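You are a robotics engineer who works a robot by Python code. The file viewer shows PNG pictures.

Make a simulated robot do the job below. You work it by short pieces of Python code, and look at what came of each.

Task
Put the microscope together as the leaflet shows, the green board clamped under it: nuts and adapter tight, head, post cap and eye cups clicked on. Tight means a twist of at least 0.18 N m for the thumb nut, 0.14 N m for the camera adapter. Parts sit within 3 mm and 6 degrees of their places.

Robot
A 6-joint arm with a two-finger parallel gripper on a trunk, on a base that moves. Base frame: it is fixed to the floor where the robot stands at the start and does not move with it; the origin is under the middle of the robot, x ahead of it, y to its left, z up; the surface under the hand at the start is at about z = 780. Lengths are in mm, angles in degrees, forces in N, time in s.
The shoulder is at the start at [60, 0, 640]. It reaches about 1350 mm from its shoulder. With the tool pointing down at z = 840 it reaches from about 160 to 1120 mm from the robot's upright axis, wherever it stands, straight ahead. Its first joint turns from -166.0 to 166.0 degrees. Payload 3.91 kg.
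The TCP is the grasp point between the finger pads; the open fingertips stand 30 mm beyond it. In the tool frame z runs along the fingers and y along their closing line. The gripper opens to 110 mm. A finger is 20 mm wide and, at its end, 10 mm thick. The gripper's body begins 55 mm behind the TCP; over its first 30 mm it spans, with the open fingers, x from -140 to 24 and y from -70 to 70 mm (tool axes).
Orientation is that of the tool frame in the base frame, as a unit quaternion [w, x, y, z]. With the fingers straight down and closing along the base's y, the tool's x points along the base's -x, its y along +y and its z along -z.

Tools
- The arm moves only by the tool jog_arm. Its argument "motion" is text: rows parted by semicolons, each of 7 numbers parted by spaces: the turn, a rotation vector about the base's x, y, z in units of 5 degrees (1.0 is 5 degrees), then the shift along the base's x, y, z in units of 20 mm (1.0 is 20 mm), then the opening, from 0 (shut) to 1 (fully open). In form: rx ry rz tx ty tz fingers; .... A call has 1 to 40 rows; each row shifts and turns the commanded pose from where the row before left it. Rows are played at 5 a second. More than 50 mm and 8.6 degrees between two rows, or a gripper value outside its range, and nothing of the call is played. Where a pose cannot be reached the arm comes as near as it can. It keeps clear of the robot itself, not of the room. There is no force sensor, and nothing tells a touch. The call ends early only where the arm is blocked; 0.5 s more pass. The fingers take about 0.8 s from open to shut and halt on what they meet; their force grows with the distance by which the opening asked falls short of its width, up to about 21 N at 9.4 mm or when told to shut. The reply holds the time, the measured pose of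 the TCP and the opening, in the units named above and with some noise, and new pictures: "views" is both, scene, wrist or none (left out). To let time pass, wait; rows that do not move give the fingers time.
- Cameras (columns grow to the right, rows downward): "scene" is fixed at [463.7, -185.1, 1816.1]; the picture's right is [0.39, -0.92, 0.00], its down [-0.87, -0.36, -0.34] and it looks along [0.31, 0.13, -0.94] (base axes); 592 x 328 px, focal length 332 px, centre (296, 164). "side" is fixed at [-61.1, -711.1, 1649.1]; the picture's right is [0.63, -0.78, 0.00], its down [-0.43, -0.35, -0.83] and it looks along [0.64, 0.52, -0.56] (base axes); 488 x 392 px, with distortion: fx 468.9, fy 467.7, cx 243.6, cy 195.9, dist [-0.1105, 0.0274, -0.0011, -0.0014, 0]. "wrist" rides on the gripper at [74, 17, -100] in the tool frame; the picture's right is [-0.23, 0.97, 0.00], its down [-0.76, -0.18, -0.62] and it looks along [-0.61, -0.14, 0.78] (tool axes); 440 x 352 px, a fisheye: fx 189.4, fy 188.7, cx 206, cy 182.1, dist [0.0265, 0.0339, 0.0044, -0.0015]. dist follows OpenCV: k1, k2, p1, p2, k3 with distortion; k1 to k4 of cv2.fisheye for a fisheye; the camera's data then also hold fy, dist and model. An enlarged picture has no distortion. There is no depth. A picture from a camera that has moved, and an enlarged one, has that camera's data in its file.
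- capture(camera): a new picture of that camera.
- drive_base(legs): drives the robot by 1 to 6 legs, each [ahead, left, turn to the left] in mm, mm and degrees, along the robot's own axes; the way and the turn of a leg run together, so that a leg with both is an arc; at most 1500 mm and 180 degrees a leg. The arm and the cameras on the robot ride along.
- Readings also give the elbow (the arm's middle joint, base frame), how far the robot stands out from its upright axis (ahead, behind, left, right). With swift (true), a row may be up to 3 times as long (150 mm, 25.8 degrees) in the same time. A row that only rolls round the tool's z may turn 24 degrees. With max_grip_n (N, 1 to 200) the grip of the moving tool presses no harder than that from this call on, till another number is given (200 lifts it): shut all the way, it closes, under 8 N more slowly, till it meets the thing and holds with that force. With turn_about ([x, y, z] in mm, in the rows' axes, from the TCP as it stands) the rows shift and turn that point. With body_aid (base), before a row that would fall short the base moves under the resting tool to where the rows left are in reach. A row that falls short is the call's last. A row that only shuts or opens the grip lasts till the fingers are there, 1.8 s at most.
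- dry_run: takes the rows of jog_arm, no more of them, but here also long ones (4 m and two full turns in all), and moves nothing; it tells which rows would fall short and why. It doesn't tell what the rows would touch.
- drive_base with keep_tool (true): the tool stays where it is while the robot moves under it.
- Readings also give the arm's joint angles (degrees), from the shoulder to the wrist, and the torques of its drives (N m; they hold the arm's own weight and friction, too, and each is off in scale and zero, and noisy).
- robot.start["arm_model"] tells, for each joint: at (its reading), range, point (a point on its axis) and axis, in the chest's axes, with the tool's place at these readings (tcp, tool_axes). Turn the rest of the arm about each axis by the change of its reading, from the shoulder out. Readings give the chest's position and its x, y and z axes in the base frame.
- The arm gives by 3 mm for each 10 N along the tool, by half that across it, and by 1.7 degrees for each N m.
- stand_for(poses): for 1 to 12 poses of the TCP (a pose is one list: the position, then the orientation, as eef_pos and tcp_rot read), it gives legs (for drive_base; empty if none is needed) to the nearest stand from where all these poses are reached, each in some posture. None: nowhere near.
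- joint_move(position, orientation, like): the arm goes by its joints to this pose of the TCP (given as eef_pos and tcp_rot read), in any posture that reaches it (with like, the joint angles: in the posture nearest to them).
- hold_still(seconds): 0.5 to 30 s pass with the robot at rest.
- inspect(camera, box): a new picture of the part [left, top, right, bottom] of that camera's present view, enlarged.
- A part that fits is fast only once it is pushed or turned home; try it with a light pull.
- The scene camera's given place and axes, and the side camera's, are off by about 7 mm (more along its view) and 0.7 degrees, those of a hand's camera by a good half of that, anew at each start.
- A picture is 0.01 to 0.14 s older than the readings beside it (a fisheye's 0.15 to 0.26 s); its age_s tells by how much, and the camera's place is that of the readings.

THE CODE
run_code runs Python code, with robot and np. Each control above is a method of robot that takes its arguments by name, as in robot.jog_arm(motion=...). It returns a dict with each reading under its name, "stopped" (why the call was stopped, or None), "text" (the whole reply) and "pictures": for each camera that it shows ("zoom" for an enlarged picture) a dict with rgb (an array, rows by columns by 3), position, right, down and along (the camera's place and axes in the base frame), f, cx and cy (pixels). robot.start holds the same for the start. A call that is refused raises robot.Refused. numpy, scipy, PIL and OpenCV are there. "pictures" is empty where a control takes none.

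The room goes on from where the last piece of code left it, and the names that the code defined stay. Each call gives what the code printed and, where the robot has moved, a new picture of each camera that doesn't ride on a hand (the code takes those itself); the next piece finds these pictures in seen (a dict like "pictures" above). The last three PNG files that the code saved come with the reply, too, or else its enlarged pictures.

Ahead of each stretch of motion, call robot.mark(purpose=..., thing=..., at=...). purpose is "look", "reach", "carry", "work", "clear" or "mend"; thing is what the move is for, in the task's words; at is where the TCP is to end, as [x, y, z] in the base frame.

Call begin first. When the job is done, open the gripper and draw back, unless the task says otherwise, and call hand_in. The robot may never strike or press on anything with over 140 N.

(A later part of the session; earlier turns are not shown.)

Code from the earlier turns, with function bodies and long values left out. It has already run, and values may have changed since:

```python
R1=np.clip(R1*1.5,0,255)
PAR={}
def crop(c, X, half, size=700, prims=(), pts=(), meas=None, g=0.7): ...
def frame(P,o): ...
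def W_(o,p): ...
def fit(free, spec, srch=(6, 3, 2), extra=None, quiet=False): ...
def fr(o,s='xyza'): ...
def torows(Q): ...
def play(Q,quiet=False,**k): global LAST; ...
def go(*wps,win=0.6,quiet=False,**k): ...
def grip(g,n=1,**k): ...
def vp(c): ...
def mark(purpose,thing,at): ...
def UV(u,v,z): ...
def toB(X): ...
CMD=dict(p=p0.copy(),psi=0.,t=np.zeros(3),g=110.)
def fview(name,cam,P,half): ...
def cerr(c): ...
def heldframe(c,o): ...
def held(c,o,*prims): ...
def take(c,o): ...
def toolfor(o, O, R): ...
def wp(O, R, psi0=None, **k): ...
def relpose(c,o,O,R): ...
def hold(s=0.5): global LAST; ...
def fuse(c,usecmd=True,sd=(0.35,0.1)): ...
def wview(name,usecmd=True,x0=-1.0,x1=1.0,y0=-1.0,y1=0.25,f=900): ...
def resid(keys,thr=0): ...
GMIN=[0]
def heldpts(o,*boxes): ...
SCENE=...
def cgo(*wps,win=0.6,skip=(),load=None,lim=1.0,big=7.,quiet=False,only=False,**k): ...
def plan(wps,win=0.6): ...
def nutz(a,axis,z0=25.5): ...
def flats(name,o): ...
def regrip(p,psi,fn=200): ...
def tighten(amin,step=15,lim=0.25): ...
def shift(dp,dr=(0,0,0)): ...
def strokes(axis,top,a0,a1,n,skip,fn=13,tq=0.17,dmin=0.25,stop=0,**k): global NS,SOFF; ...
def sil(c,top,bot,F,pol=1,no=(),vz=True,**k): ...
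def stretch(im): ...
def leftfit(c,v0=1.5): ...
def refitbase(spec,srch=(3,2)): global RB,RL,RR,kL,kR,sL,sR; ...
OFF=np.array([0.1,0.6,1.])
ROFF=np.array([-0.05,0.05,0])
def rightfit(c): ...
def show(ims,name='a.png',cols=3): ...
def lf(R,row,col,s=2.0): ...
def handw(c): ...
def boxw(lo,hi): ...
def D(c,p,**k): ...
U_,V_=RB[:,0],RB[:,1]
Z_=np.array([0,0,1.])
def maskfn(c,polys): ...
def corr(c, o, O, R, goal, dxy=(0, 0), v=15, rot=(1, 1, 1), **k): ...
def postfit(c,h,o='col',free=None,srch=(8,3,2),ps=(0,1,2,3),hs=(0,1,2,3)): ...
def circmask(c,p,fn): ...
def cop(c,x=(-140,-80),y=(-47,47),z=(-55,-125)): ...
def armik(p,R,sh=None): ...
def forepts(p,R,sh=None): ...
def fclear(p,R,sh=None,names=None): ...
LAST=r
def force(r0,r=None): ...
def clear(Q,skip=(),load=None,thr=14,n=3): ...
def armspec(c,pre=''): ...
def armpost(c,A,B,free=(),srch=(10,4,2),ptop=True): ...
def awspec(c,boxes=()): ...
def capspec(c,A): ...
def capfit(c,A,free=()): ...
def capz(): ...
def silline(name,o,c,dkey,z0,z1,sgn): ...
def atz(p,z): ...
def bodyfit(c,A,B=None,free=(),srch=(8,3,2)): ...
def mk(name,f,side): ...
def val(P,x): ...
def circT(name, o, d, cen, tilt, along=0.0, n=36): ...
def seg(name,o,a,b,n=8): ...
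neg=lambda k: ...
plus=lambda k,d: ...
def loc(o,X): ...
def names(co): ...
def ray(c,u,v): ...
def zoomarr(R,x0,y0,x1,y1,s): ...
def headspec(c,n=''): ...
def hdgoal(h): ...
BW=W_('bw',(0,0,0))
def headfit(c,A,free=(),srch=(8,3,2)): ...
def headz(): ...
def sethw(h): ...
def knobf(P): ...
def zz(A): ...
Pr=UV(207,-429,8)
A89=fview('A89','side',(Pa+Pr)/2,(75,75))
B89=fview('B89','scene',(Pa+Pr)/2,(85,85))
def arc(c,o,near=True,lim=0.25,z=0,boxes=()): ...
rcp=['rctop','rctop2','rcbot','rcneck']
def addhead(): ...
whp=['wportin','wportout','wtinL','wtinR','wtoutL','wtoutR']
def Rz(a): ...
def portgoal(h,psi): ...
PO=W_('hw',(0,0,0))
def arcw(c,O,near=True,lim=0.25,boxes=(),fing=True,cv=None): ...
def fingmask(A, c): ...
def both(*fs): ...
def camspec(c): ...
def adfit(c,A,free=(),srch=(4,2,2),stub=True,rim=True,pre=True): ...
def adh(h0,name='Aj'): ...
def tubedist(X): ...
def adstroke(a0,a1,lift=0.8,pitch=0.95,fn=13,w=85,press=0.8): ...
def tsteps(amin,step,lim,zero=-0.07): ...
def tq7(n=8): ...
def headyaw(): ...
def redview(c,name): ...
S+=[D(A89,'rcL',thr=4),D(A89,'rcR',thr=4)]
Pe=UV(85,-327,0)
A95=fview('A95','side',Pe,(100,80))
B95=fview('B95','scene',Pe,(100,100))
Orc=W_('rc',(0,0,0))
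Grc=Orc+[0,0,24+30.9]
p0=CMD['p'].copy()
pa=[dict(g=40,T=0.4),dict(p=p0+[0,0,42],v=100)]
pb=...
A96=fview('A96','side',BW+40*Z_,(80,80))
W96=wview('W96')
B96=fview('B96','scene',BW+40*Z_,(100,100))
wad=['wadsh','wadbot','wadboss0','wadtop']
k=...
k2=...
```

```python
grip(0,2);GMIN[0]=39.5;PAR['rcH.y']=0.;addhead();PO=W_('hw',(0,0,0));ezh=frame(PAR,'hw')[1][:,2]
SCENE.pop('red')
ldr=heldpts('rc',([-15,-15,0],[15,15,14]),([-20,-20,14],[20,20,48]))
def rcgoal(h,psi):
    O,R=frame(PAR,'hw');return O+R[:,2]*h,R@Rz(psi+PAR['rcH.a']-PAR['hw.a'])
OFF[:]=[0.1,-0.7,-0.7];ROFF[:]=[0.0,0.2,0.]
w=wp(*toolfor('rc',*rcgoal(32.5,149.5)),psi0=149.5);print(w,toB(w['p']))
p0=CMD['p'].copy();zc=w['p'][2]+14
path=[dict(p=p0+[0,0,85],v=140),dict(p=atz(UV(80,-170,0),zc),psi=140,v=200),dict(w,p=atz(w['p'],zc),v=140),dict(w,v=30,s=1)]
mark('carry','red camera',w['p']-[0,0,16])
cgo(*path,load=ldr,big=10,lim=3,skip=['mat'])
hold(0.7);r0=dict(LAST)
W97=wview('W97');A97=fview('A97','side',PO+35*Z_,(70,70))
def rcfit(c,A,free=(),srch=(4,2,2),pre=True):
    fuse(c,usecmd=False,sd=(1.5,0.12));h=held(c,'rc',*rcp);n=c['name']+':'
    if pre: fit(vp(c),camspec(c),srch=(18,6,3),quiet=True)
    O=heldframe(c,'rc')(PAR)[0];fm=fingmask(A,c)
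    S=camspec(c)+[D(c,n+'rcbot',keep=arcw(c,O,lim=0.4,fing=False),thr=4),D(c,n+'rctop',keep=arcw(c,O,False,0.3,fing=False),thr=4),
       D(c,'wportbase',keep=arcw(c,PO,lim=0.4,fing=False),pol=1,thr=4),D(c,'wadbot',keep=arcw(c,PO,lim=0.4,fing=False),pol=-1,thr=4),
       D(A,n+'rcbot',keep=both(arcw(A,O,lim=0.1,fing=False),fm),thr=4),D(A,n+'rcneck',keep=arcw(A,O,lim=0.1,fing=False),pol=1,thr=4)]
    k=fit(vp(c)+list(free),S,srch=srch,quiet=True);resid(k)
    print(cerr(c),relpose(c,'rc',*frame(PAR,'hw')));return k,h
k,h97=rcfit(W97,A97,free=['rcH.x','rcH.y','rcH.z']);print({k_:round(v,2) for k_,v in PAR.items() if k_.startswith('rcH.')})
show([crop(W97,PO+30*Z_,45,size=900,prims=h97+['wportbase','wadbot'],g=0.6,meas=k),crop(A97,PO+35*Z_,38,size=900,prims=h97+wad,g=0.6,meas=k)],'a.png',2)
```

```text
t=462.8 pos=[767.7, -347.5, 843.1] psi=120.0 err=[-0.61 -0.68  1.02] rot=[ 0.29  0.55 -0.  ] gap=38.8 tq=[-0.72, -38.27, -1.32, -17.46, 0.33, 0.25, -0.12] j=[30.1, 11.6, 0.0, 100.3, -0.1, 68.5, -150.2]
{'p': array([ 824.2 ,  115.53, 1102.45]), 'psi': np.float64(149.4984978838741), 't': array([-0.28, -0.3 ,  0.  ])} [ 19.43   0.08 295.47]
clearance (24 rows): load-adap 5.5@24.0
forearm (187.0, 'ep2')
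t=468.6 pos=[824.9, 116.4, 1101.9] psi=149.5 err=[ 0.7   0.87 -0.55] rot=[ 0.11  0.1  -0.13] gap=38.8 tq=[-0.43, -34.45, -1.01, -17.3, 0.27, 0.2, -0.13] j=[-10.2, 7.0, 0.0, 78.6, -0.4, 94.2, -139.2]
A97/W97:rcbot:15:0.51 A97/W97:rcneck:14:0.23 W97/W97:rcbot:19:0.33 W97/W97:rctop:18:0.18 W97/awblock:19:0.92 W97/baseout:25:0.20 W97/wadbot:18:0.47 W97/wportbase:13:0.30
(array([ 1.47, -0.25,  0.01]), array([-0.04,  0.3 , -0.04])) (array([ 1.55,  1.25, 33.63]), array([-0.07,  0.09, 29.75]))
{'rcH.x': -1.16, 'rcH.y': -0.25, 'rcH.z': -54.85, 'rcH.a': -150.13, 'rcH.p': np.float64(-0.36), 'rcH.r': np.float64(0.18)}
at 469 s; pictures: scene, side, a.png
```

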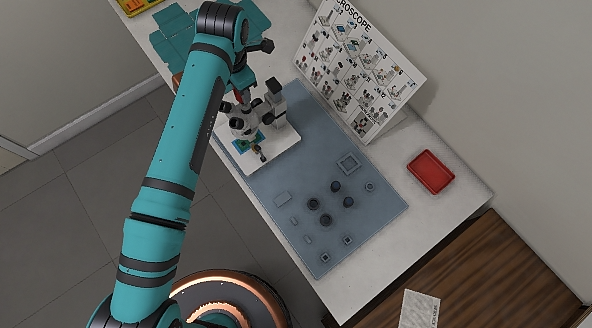

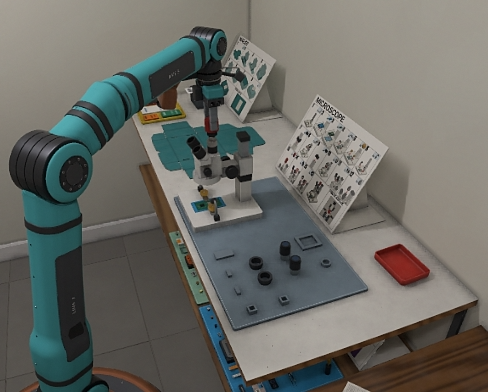

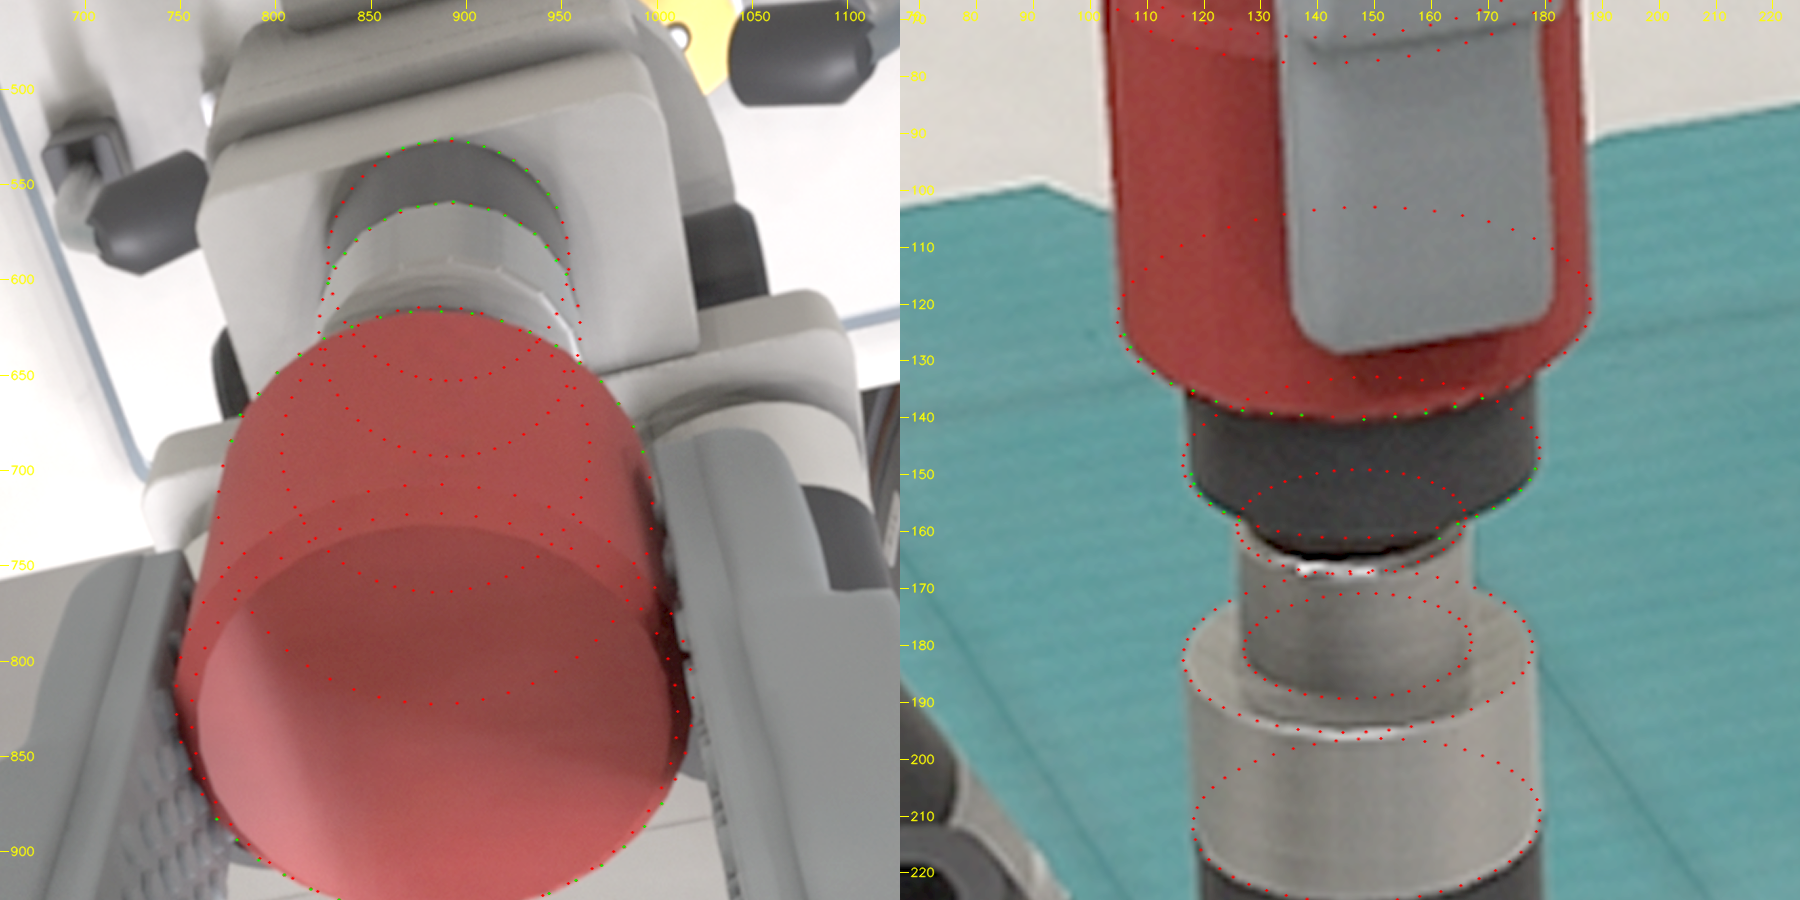

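```python
go(dict(p=CMD['p']-1.15*U_-1.0*V_-3.3*ezh,v=9,s=1));hold(0.6);r0=dict(LAST)
W98=wview('W98');A98=fview('A98','side',PO+35*Z_,(60,60))
k,h98=rcfit(W98,A98)
show([crop(W98,PO+30*Z_,40,size=800,prims=h98+['wportbase','wadbot'],g=0.6,meas=k),crop(A98,PO+30*Z_,30,size=800,prims=h98+wad,g=0.6,meas=k)],'a.png',2)
```

```text
t=470.7 pos=[825.4, 114.7, 1099.6] psi=149.5 err=[ 2.67 -0.55  0.45] rot=[-0.01  0.13 -0.13] gap=38.8 tq=[-1.44, -33.09, -1.26, -18.14, 0.3, 0.27, -0.04] j=[-10.2, 6.8, 0.0, 79.2, -0.4, 93.8, -139.2]
A98/W98:rcbot:14:0.48 A98/W98:rcneck:23:0.18 W98/W98:rcbot:17:0.36 W98/W98:rctop:19:0.27 W98/awblock:18:1.05 W98/baseout:25:0.20 W98/wadbot:18:0.44 W98/wportbase:13:0.24
(array([ 1.69, -0.3 , -0.21]), array([-0.05,  0.27, -0.04])) (array([ 0.63,  0.33, 30.13]), array([-0.07,  0.06, 29.75]))
at 471 s; pictures: scene, side, a.png
```

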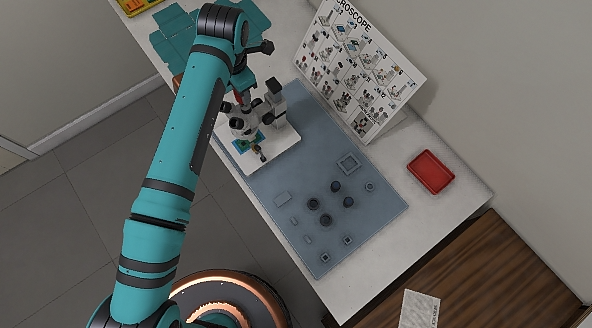

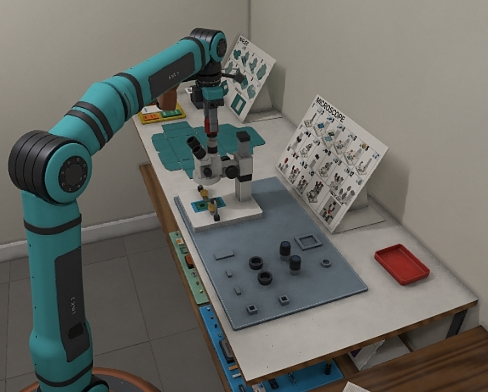

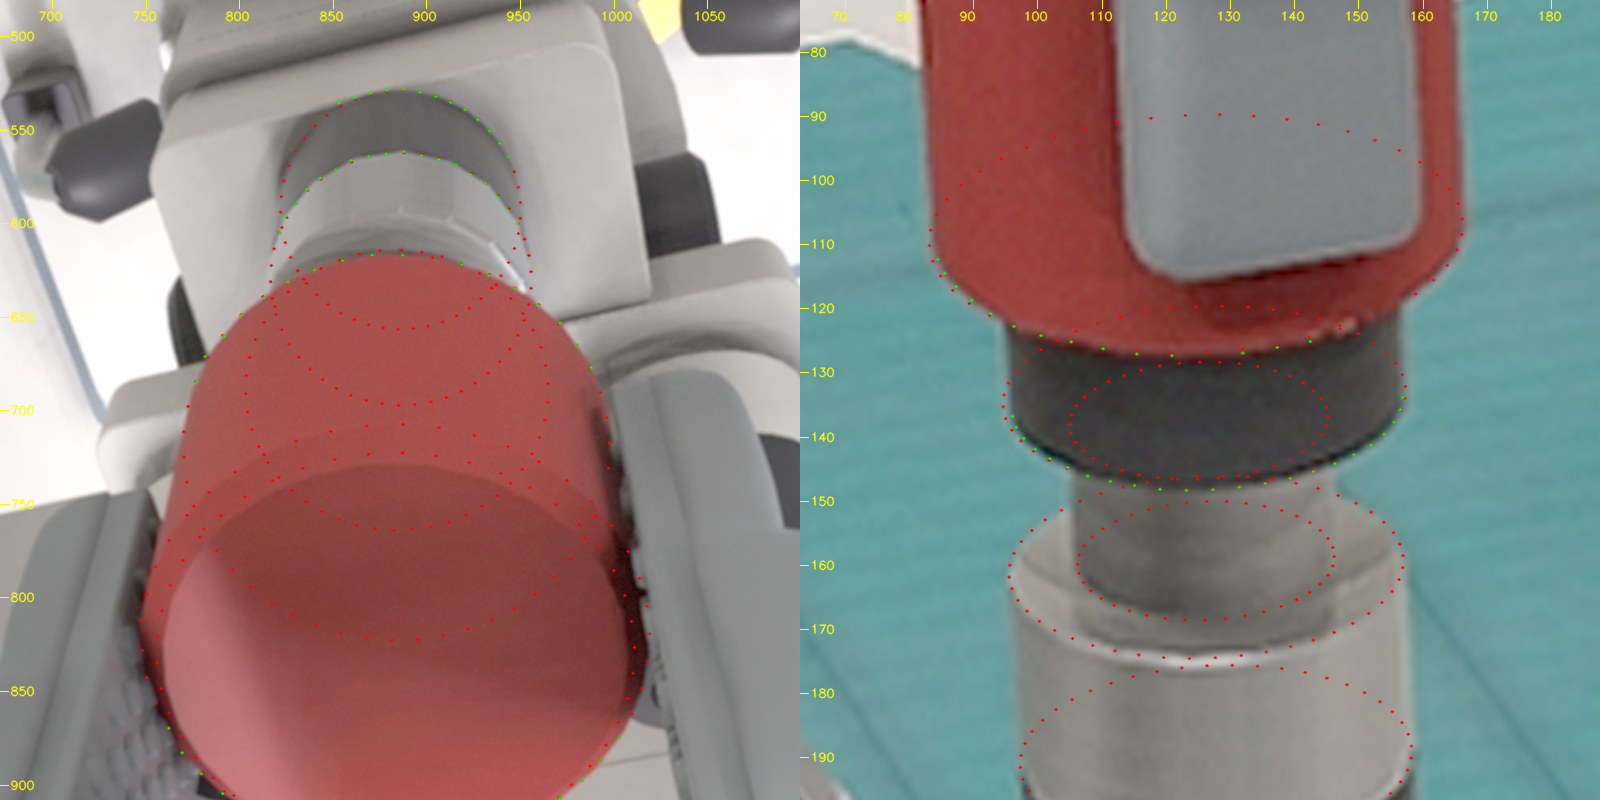

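```python
d=-0.5*U_-0.3*V_
go(dict(p=CMD['p']+d-0.3*ezh,T=0.2),dict(p=CMD['p']+d-6*ezh,v=10,s=1));F=force(r0);print(F)
if F.mean()<4:
    go(dict(p=CMD['p']-9.5*ezh,v=16,s=1));print(force(r0))
hold(0.5);print(force(r0))
W99=wview('W99');A99=fview('A99','side',PO+30*Z_,(60,60))
k,h99=rcfit(W99,A99)
show([crop(A99,PO+25*Z_,36,size=800,prims=h99+wad[:2],g=0.6,meas=k)],'a.png',2)
```

```text
t=472.8 pos=[823.9, 114.8, 1094.9] psi=149.5 err=[ 1.71 -0.44  1.75] rot=[ 0.11  0.1  -0.13] gap=38.8 tq=[0.4, -33.79, -1.35, -17.66, 0.21, 0.61, -0.06] j=[-10.2, 6.6, 0.0, 80.1, -0.4, 93.0, -139.2]
[-0.64  0.82]
t=474.1 pos=[823.0, 115.7, 1086.3] psi=149.5 err=[0.73 0.48 2.65] rot=[-0.07 -0.09 -0.24] gap=38.8 tq=[-0.89, -31.67, -1.49, -16.73, 0.22, 0.79, 0.01] j=[-10.2, 6.3, 0.0, 81.2, -0.4, 91.9, -139.2]
[2.58 2.51]
[4.47 3.08]
A99/W99:rcbot:11:0.50 A99/W99:rcneck:23:0.49 W99/W99:rcbot:17:0.28 W99/W99:rctop:19:0.44 W99/awblock:20:0.82 W99/baseout:22:0.15 W99/wadbot:17:0.33 W99/wportbase:13:0.19
(array([ 1.06, -0.09,  1.7 ]), array([-0.06,  0.18, -0.03])) (array([-0.42, -0.07, 16.55]), array([-0.05, -0.04, 29.76]))
at 475 s; pictures: scene, side, a.png
```

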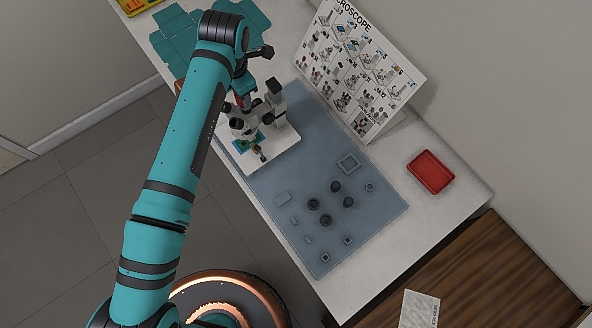

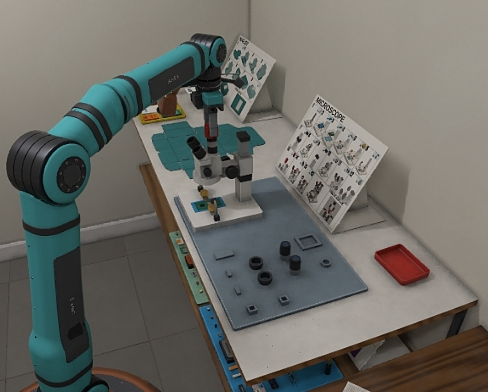

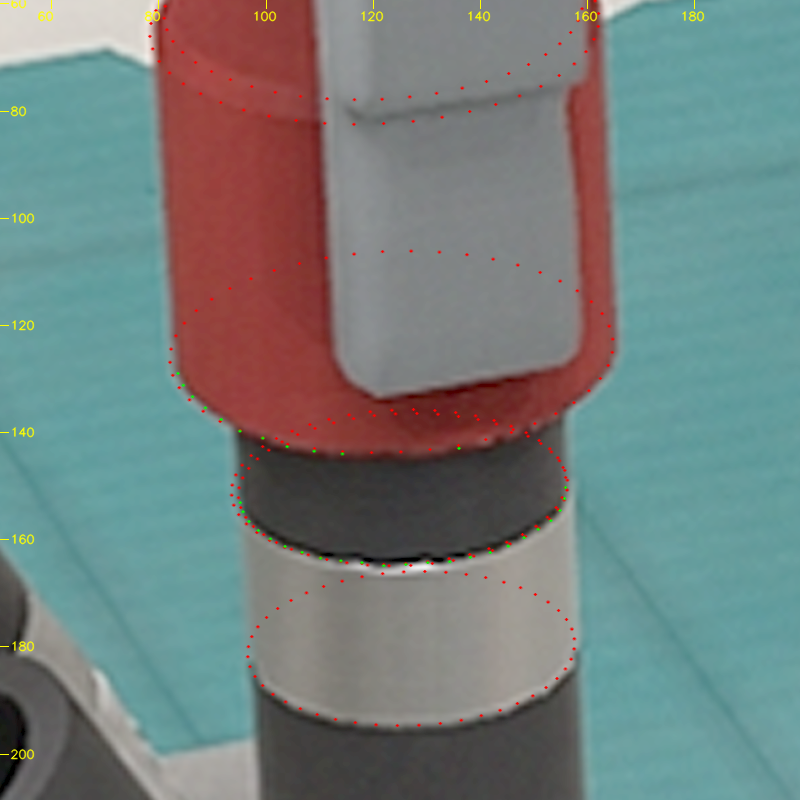

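```python
PAR.update({'ep.nd':26.,'ep.nz':-8.,'ep.d':30.,'ep.sz':-32.,'ep.bd':23.,'ep.bz':-52.3,'ep.tz':-0.3,'cup.o':38.,'cup.h':-10.,'cup.ld':33.,'cup.bz':-18.1})
for e in('ep1','ep2'):
    circT(e+'top',e,'ep.nd',(0,0,'ep.tz'),0,n=40);circT(e+'sh0',e,'ep.d',(0,0,'ep.nz'),0,n=48);circT(e+'sh',e,'ep.d',(0,0,'ep.sz'),0,n=48);circT(e+'end',e,'ep.bd',(0,0,'ep.bz'),0,n=40);circT(e+'lens',e,'ep.l',(0,0,0),0,n=32)
for c_ in('cup1','cup2'):
    circT(c_+'in',c_,'cup.i',(0,0,0),0,n=40);circT(c_+'out',c_,'cup.o',(0,0,0),0,n=48);circT(c_+'mid',c_,'cup.o',(0,0,'cup.h'),0,n=48);circT(c_+'low',c_,'cup.ld',(0,0,'cup.bz'),0,n=48)
epp=lambda e:[e+s for s in('lens','top','sh0','sh','end')]
cup=lambda e:[e+s for s in('in','out','mid','low')]
S=[]
for e in('ep1','ep2'):
    silline(e+'L',e,A95,'ep.d',-28,-12,1);silline(e+'R',e,A95,'ep.d',-28,-12,-1);silline(e+'bL',e,A95,'ep.bd',-50,-42,1);silline(e+'bR',e,A95,'ep.bd',-50,-42,-1)
    S+=[D(A95,e+'lens',thr=3),D(B95,e+'lens',thr=3),D(A95,e+'top',keep=arc(A95,e,False,0.2),pol=1,thr=4),D(B95,e+'top',keep=arc(B95,e,False,0.6),pol=1,thr=4),D(A95,e+'sh',keep=arc(A95,e,lim=0.2),pol=1,thr=4),D(A95,e+'end',keep=arc(A95,e,lim=0.3),pol=1,thr=1.5),
        D(A95,e+'L',thr=4),D(A95,e+'R',thr=4),D(A95,e+'bL',thr=1.5),D(A95,e+'bR',thr=1.5),D(A95,e+'sh0',keep=arc(A95,e,lim=0.4),pol=1,thr=1.)]
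k=fit(fr('ep1','xyz')+fr('ep2','xyz')+['ep.nd','ep.nz','ep.d','ep.sz','ep.bd','ep.bz','ep.tz','ep.l'],S,srch=(3,2,2))
S=[]
for e in('cup1','cup2'):
    S+=[D(A95,e+'in',pol=1,thr=3,keep=arc(A95,e,False,-0.6)),D(B95,e+'in',pol=1,thr=2),D(A95,e+'out',keep=arc(A95,e,False,0.1),pol=1,thr=4),D(B95,e+'out',keep=arc(B95,e,False,0.1),pol=1,thr=3),D(A95,e+'mid',keep=arc(A95,e,lim=0.6),pol=-1,thr=2),D(A95,e+'low',keep=arc(A95,e,lim=0.3),pol=1,thr=4)]
k2=fit(fr('cup1','xyz')+fr('cup2','xyz')+['cup.i','cup.o','cup.h','cup.ld','cup.bz'],S,srch=(3,2,2))
print([toB(W_(e,(0,0,0))).round(1) for e in('ep1','ep2','cup1','cup2')])
show([crop(A95,UV(127,-327,5),50,size=900,g=0.5,prims=epp('ep1')+epp('ep2'),meas=k),crop(A95,UV(42,-327,-10),45,size=900,g=0.5,prims=cup('cup1')+cup('cup2'),meas=k2)],'a.png',2)
```

```text
ep1.x=766.52(0.09)  ep1.y=-194.22(0.06)  ep1.z=838.93(0.13)  ep2.x=735.00(0.09)  ep2.y=-247.62(0.06)  ep2.z=838.81(0.13)  ep.nd=25.73(0.21)  ep.nz=-8.23(0.12)  ep.d=29.59(0.11)  ep.sz=-30.21(0.12)  ep.bd=23.34(0.14)  ep.bz=-51.37(0.16)  ep.tz=-0.07(0.17)  ep.l=17.89(0.07)
   res A95/ep1lens:32:0.14 B95/ep1lens:32:0.15 A95/ep1top:18:0.05 B95/ep1top:12:0.12 A95/ep1sh:21:0.03 A95/ep1end:7:0.37 A95/ep1L:7:0.13 A95/ep1R:7:0.06 A95/ep1bL:7:0.05 A95/ep1bR:7:0.11 A95/ep1sh0:18:0.19 A95/ep2lens:32:0.12 B95/ep2lens:32:0.23 A95/ep2top:18:0.04 B95/ep2top:12:0.09 A95/ep2sh:21:0.04 A95/ep2end:16:0.29 A95/ep2L:7:0.34 A95/ep2R:7:0.11 A95/ep2bL:3:0.18 A95/ep2bR:7:0.35 A95/ep2sh0:17:0.13
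cup1.x=693.27(0.08)  cup1.y=-150.91(0.06)  cup1.z=804.77(0.12)  cup2.x=661.75(0.07)  cup2.y=-204.33(0.06)  cup2.z=804.66(0.11)  cup.i=26.34(0.06)  cup.o=37.90(0.11)  cup.h=-9.96(0.14)  cup.ld=32.78(0.39)  cup.bz=-18.01(0.27)
   res A95/cup1in:29:0.06 B95/cup1in:40:0.06 A95/cup1out:23:0.06 B95/cup1out:13:0.09 A95/cup1mid:14:0.10 A95/cup1low:19:0.04 A95/cup2in:28:0.07 B95/cup2in:40:0.10 A95/cup2out:22:0.06 B95/cup2out:18:0.12 A95/cup2mid:14:0.11 A95/cup2low:20:0.05
[array([ 127. , -296.1,   31.9]), array([ 127. , -358.1,   31.8]), array([  41.9, -295.9,   -2.2]), array([  41.9, -358. ,   -2.3])]
at 475 s; pictures: a.png
```

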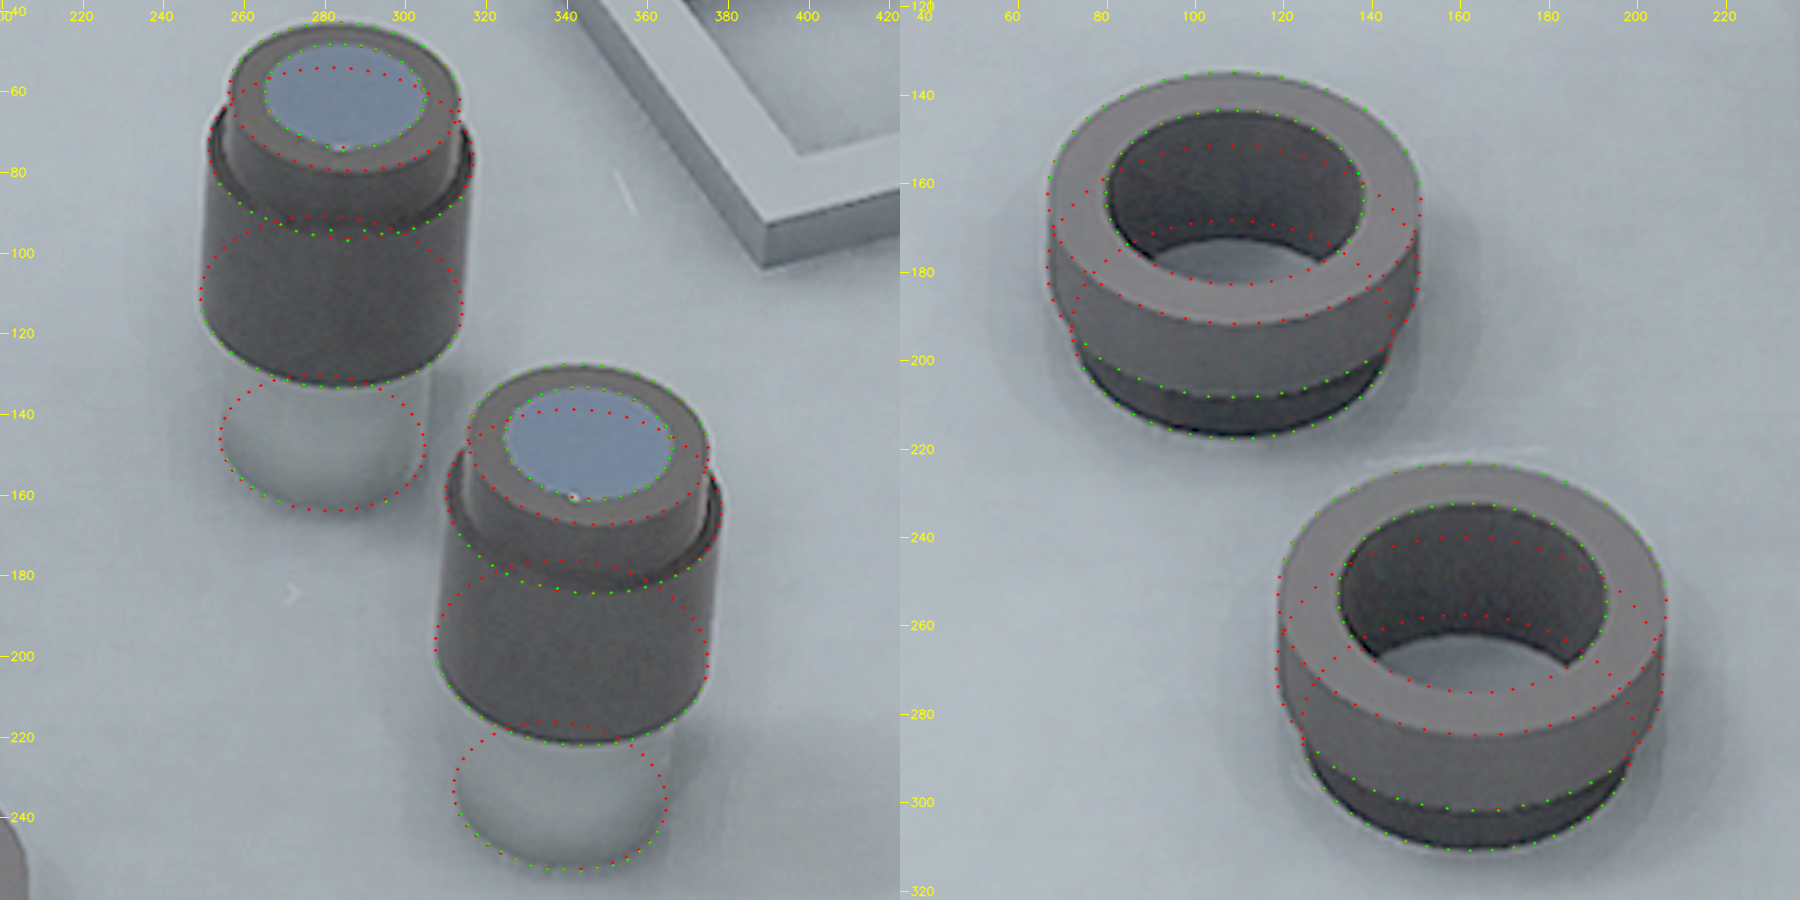

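```python
import inspect
import dis
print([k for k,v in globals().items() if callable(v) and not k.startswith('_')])
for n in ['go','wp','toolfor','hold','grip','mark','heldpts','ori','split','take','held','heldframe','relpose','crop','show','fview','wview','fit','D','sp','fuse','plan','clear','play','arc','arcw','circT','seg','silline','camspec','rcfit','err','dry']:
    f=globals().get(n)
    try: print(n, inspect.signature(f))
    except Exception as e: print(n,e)
print({k:round(float(v),2) for k,v in PAR.items() if k.startswith(('ep','cup','hw','hd.','cu'))})
r=robot.capture(camera='side'); r2=robot.capture(camera='scene')
from PIL import Image
a=Image.fromarray(r['pictures']['side']['rgb']).resize((976,784),Image.LANCZOS);a.save('s1.png')
a=Image.fromarray(r2['pictures']['scene']['rgb']).resize((1184,656),Image.LANCZOS);a.save('s2.png')
import os;print(os.getcwd(),sorted(os.listdir('.'))[:100])
```

```text
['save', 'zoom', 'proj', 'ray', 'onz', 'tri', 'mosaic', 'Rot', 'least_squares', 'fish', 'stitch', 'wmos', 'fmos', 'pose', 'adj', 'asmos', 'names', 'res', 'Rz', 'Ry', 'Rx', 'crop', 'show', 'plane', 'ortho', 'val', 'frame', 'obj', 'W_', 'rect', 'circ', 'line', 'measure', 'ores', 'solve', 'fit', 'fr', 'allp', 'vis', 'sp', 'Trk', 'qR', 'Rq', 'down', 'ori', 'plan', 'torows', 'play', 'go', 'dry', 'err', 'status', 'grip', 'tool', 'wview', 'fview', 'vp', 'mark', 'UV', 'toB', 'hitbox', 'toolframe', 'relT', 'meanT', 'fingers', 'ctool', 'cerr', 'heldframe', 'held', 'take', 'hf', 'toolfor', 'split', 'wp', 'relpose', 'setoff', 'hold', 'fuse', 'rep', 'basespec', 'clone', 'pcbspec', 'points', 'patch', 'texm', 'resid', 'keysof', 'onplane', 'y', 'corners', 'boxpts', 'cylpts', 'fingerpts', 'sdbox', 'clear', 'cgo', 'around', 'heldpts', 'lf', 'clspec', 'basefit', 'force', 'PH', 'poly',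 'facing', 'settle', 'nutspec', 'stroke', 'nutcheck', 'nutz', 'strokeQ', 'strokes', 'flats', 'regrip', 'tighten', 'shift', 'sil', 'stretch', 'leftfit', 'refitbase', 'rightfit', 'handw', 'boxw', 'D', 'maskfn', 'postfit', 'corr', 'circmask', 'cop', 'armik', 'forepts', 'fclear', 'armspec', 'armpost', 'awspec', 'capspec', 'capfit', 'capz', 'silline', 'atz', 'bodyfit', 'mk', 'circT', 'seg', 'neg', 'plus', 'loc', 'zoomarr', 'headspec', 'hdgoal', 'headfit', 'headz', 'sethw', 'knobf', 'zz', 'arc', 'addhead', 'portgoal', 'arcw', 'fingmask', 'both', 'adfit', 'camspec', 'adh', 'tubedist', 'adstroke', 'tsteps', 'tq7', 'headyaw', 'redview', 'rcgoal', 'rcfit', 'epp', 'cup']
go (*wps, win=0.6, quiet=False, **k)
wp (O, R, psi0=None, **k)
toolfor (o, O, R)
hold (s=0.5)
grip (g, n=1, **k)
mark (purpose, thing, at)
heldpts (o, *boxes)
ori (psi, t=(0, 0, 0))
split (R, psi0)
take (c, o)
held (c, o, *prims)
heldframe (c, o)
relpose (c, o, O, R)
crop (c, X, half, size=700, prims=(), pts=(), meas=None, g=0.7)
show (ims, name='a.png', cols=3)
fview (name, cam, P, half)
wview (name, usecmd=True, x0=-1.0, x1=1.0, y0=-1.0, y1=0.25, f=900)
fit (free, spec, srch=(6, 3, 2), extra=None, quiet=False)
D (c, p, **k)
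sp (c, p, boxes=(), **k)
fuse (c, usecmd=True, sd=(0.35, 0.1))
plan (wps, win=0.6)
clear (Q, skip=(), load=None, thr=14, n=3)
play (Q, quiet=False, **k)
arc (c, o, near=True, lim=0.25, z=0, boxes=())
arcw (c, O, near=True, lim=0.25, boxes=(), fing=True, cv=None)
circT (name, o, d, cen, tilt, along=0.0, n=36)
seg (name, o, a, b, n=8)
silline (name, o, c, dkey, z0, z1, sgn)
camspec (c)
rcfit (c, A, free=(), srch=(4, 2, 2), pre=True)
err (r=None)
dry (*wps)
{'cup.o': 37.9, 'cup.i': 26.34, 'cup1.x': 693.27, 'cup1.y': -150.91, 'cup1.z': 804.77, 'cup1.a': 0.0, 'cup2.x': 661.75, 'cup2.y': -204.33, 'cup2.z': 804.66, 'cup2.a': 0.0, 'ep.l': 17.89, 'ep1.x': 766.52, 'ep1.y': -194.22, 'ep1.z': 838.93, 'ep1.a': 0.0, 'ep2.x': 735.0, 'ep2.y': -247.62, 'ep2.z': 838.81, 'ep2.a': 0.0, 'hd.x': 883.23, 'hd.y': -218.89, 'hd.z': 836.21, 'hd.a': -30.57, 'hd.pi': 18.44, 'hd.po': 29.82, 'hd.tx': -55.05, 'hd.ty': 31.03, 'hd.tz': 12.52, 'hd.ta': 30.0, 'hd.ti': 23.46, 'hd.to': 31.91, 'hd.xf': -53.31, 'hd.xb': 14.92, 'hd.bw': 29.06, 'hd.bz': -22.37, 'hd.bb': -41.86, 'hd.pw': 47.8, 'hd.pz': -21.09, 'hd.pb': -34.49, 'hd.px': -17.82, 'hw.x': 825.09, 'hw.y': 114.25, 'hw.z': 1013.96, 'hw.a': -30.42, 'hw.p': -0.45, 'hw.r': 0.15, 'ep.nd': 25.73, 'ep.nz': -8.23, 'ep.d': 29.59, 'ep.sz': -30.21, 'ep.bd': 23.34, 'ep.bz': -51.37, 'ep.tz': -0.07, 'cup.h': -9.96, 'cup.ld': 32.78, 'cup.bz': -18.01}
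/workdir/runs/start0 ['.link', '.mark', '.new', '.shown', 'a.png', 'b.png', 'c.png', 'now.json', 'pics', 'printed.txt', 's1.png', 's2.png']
at 475 s; pictures: s1.png, s2.png
```

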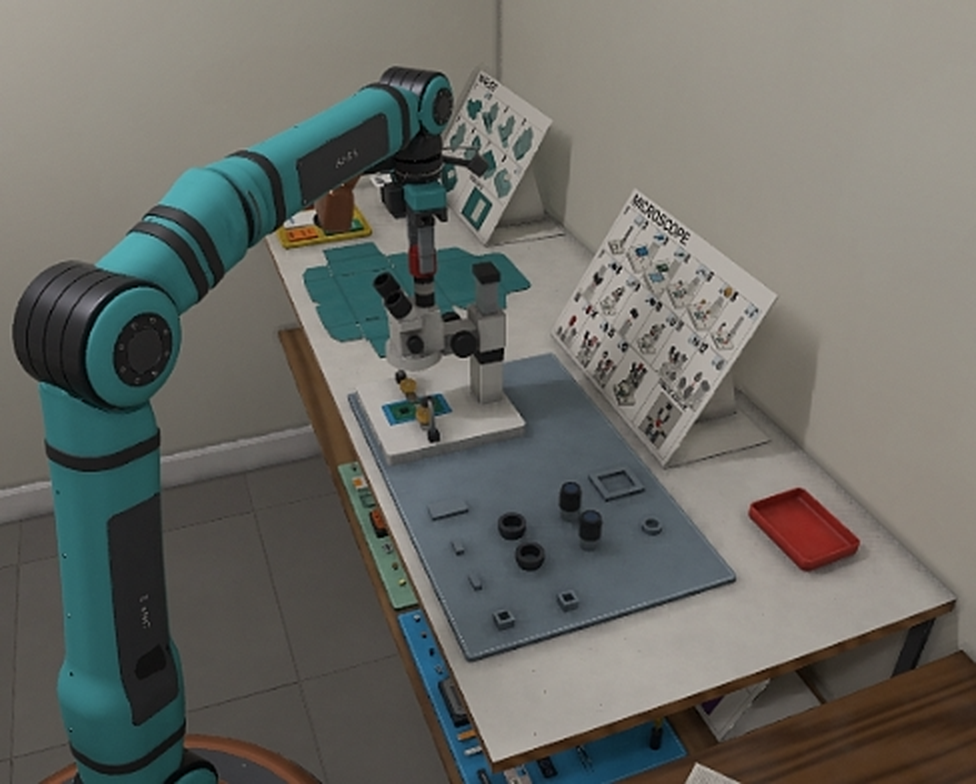

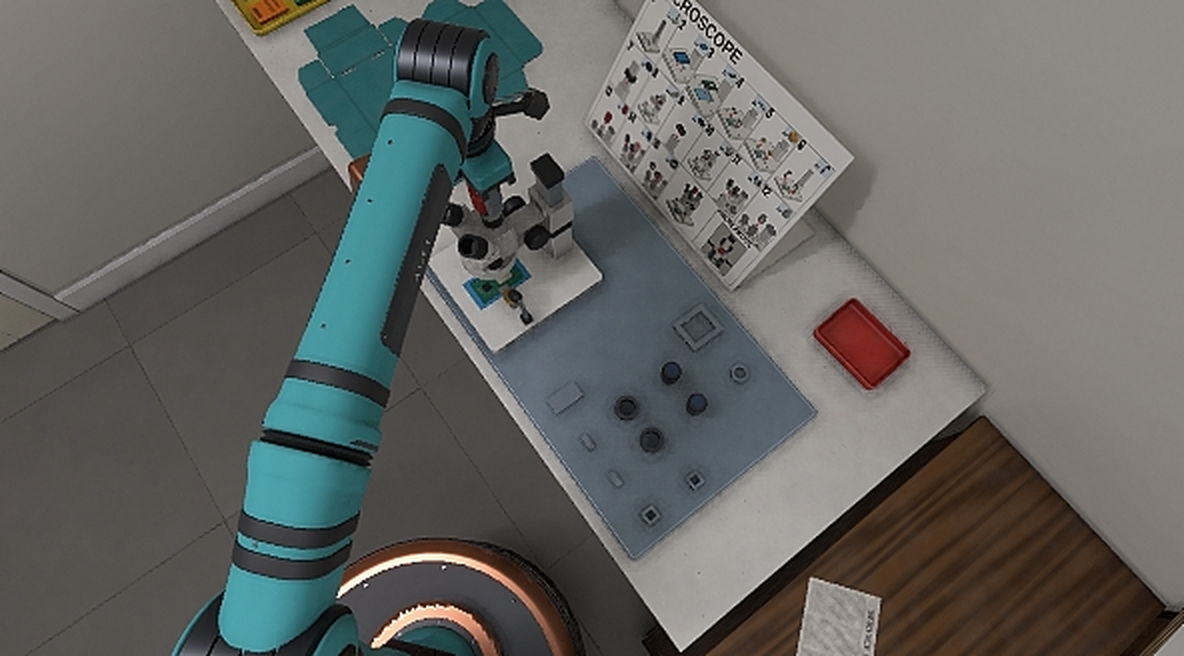

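```python
r=robot.inspect(camera='side',box=[272,145,362,235])
a=Image.fromarray(r['pictures']['zoom']['rgb']);print(a.size);a.resize((1000,int(1000*a.size[1]/a.size[0])),Image.LANCZOS).save('s1.png')
r=robot.inspect(camera='scene',box=[290,50,400,150])
a=Image.fromarray(r['pictures']['zoom']['rgb']);print(a.size);a.resize((1000,int(1000*a.size[1]/a.size[0])),Image.LANCZOS).save('s2.png')
print(sorted(os.listdir('pics'))[:20],len(os.listdir('pics')))
print(LAST.keys())
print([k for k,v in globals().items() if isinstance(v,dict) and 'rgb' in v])
```

```text
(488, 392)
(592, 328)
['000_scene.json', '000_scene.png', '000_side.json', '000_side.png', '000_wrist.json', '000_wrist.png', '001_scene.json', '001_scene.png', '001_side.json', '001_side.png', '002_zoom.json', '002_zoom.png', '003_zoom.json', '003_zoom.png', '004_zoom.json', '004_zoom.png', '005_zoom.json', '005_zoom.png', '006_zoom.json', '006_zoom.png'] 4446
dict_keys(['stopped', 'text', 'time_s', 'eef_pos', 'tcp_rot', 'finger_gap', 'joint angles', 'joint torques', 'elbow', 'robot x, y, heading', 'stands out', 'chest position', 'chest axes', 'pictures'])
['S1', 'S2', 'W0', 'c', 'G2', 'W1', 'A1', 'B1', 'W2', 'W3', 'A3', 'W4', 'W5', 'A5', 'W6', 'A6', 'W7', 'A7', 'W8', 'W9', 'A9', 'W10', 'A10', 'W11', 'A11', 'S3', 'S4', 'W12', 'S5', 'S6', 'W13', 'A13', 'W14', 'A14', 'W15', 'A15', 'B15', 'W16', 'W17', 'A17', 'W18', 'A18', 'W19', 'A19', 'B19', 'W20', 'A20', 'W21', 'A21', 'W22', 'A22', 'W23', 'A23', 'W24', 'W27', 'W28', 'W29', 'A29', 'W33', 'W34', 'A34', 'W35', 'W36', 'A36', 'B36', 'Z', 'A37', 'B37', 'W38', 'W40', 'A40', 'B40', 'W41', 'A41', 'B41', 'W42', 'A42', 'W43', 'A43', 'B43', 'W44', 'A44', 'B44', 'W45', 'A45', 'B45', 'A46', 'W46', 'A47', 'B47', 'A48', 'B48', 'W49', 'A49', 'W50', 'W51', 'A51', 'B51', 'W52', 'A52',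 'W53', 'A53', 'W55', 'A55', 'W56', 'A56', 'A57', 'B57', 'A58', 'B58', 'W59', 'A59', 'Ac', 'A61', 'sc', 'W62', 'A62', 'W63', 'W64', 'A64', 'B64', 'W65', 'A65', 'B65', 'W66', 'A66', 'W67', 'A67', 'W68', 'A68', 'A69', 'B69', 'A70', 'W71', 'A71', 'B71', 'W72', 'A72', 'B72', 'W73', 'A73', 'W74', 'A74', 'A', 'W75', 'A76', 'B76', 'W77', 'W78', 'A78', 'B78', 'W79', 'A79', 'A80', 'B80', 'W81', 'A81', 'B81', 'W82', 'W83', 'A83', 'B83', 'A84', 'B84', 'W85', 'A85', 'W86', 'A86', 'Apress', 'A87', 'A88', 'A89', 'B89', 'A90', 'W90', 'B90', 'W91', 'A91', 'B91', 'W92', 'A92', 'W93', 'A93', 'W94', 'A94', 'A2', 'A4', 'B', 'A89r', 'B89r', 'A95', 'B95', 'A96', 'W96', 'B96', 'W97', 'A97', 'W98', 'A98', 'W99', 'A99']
at 475 s; pictures: s1.png, s2.png
```

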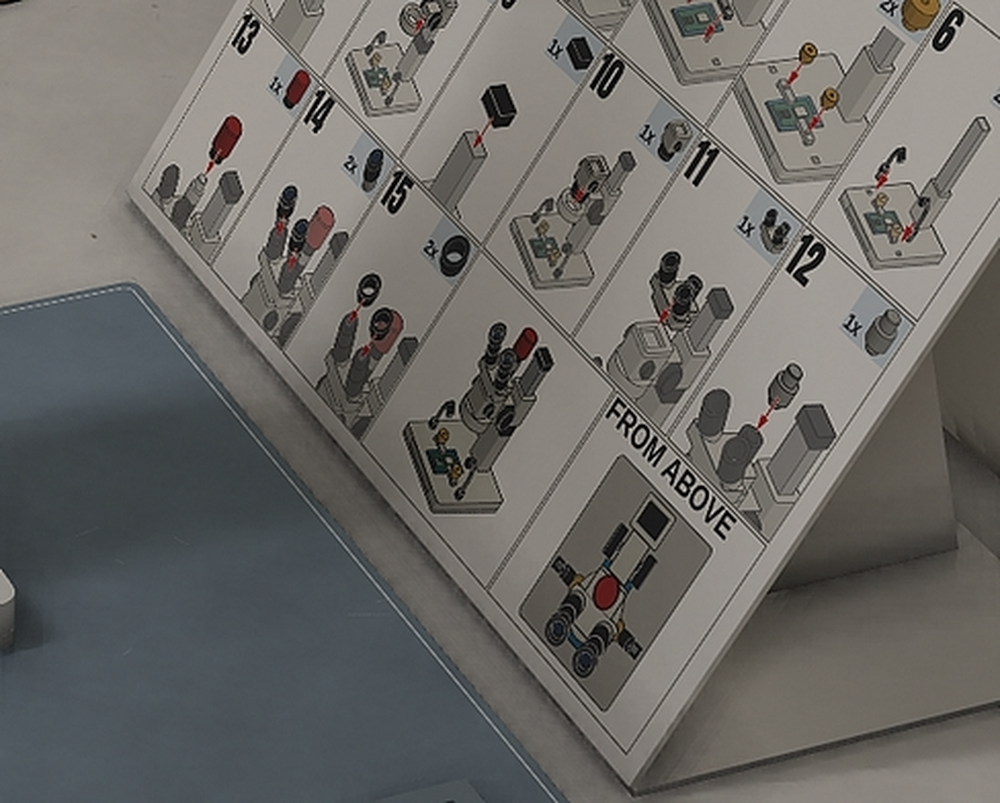

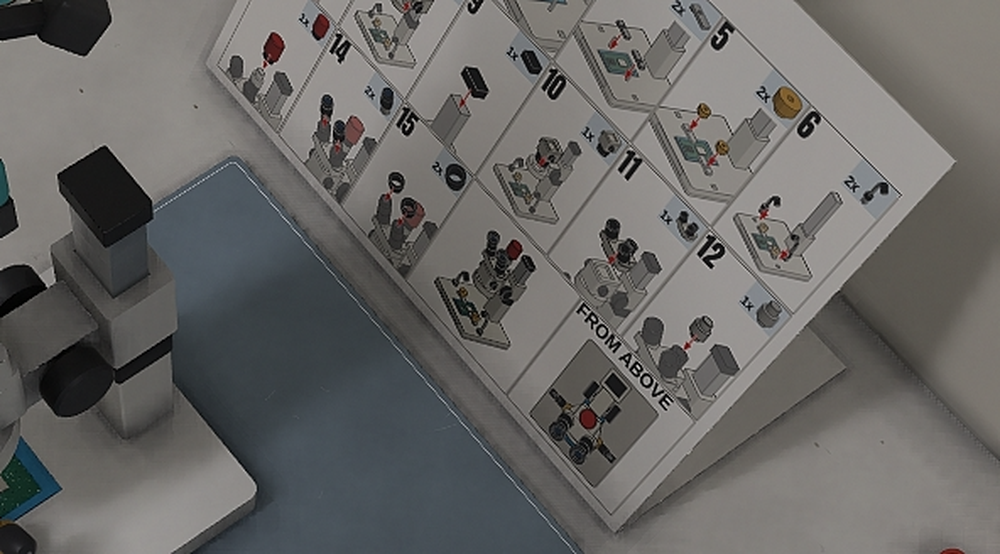

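```python
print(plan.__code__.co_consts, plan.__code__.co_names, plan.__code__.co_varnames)
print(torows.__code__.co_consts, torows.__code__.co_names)
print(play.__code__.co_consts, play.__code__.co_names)
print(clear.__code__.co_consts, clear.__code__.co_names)
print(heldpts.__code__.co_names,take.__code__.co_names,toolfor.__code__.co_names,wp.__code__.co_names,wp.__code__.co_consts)
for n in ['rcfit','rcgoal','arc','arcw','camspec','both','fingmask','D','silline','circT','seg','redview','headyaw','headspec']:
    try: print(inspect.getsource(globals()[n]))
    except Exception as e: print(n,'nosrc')
print(toB(np.array(LAST['eef_pos'])),LAST['finger_gap'],LAST['joint angles'])
```

```text
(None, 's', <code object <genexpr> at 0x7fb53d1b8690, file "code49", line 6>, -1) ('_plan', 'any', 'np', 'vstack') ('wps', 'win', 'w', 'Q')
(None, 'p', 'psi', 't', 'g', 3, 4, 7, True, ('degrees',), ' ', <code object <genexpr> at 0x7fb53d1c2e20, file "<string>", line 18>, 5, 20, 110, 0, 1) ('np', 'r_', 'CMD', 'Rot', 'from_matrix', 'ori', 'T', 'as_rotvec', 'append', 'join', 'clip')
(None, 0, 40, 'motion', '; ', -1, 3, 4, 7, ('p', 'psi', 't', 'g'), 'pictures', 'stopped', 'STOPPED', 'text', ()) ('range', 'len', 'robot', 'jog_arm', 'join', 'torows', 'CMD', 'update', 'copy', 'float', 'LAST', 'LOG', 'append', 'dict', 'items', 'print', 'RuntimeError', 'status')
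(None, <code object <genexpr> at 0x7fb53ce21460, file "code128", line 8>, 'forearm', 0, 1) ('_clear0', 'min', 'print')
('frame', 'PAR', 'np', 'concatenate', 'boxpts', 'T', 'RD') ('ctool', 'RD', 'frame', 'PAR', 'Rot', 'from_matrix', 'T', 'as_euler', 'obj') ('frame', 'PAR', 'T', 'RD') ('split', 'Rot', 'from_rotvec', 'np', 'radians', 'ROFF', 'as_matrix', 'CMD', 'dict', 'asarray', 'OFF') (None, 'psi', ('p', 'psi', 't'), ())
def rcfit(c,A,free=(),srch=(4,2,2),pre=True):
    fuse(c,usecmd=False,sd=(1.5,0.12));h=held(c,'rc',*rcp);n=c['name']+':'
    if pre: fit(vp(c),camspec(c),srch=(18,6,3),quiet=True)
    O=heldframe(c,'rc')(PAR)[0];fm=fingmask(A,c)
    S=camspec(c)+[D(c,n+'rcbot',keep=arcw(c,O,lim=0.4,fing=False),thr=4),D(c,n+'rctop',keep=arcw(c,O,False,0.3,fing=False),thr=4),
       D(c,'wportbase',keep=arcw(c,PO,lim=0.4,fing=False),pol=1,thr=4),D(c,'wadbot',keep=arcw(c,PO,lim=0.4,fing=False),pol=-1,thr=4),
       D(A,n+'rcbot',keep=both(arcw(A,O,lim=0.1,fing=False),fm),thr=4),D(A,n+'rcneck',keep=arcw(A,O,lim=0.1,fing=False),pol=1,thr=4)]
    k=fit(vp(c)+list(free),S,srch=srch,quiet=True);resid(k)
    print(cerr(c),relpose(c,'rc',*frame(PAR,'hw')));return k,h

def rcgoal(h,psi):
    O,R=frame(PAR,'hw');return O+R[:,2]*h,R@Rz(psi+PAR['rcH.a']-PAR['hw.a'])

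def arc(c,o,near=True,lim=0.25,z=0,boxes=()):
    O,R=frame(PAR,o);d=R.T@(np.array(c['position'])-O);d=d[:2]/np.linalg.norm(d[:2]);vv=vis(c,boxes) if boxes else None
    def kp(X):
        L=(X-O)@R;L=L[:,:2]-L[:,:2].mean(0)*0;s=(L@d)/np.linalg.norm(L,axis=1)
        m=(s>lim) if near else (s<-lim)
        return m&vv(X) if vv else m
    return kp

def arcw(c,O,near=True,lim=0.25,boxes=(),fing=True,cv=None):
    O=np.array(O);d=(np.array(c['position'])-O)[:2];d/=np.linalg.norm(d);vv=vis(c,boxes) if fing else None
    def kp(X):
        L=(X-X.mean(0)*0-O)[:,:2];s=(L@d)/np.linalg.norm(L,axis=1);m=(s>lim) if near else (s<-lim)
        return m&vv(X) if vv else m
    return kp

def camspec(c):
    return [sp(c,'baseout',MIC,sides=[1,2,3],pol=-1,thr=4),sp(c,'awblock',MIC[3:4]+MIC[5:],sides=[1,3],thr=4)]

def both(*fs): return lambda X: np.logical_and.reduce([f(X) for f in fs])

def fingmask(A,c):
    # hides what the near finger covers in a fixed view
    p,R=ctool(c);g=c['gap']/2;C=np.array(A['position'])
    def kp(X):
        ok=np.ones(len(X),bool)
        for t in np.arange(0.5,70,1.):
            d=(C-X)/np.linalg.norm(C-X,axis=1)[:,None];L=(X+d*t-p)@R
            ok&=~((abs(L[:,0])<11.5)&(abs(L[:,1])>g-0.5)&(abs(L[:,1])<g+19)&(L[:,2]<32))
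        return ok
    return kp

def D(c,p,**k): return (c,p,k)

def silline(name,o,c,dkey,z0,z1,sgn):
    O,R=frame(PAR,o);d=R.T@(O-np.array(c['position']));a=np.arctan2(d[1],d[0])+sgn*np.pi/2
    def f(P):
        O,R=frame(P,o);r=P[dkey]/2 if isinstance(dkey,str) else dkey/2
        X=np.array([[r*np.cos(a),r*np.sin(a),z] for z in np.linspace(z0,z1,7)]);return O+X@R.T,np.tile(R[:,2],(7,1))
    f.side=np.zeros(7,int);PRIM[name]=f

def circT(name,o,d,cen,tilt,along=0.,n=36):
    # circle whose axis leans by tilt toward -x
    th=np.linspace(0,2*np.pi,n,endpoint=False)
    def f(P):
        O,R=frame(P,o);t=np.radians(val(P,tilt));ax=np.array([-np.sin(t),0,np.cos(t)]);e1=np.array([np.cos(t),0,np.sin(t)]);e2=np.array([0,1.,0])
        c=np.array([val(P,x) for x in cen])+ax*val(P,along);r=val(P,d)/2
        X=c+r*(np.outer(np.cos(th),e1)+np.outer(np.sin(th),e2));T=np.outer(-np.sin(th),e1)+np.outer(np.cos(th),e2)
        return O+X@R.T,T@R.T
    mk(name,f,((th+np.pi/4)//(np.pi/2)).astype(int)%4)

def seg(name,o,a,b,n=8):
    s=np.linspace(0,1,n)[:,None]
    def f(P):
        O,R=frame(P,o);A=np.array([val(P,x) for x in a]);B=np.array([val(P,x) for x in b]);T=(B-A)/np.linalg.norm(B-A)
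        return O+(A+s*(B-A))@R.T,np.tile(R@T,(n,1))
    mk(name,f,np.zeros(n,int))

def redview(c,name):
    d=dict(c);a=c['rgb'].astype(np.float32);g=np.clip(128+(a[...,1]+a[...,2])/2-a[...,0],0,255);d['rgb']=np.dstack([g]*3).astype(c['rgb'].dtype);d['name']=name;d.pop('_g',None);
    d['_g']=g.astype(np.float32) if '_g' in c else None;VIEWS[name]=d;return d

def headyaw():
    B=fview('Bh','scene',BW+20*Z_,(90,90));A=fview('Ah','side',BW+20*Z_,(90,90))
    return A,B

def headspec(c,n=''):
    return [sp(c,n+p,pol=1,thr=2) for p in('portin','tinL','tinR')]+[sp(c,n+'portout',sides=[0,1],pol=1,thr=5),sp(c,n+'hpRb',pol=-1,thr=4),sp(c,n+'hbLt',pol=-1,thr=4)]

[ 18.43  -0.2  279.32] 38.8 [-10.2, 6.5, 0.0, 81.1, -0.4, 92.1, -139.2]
at 475 s; pictures: none, as the robot has not moved
```

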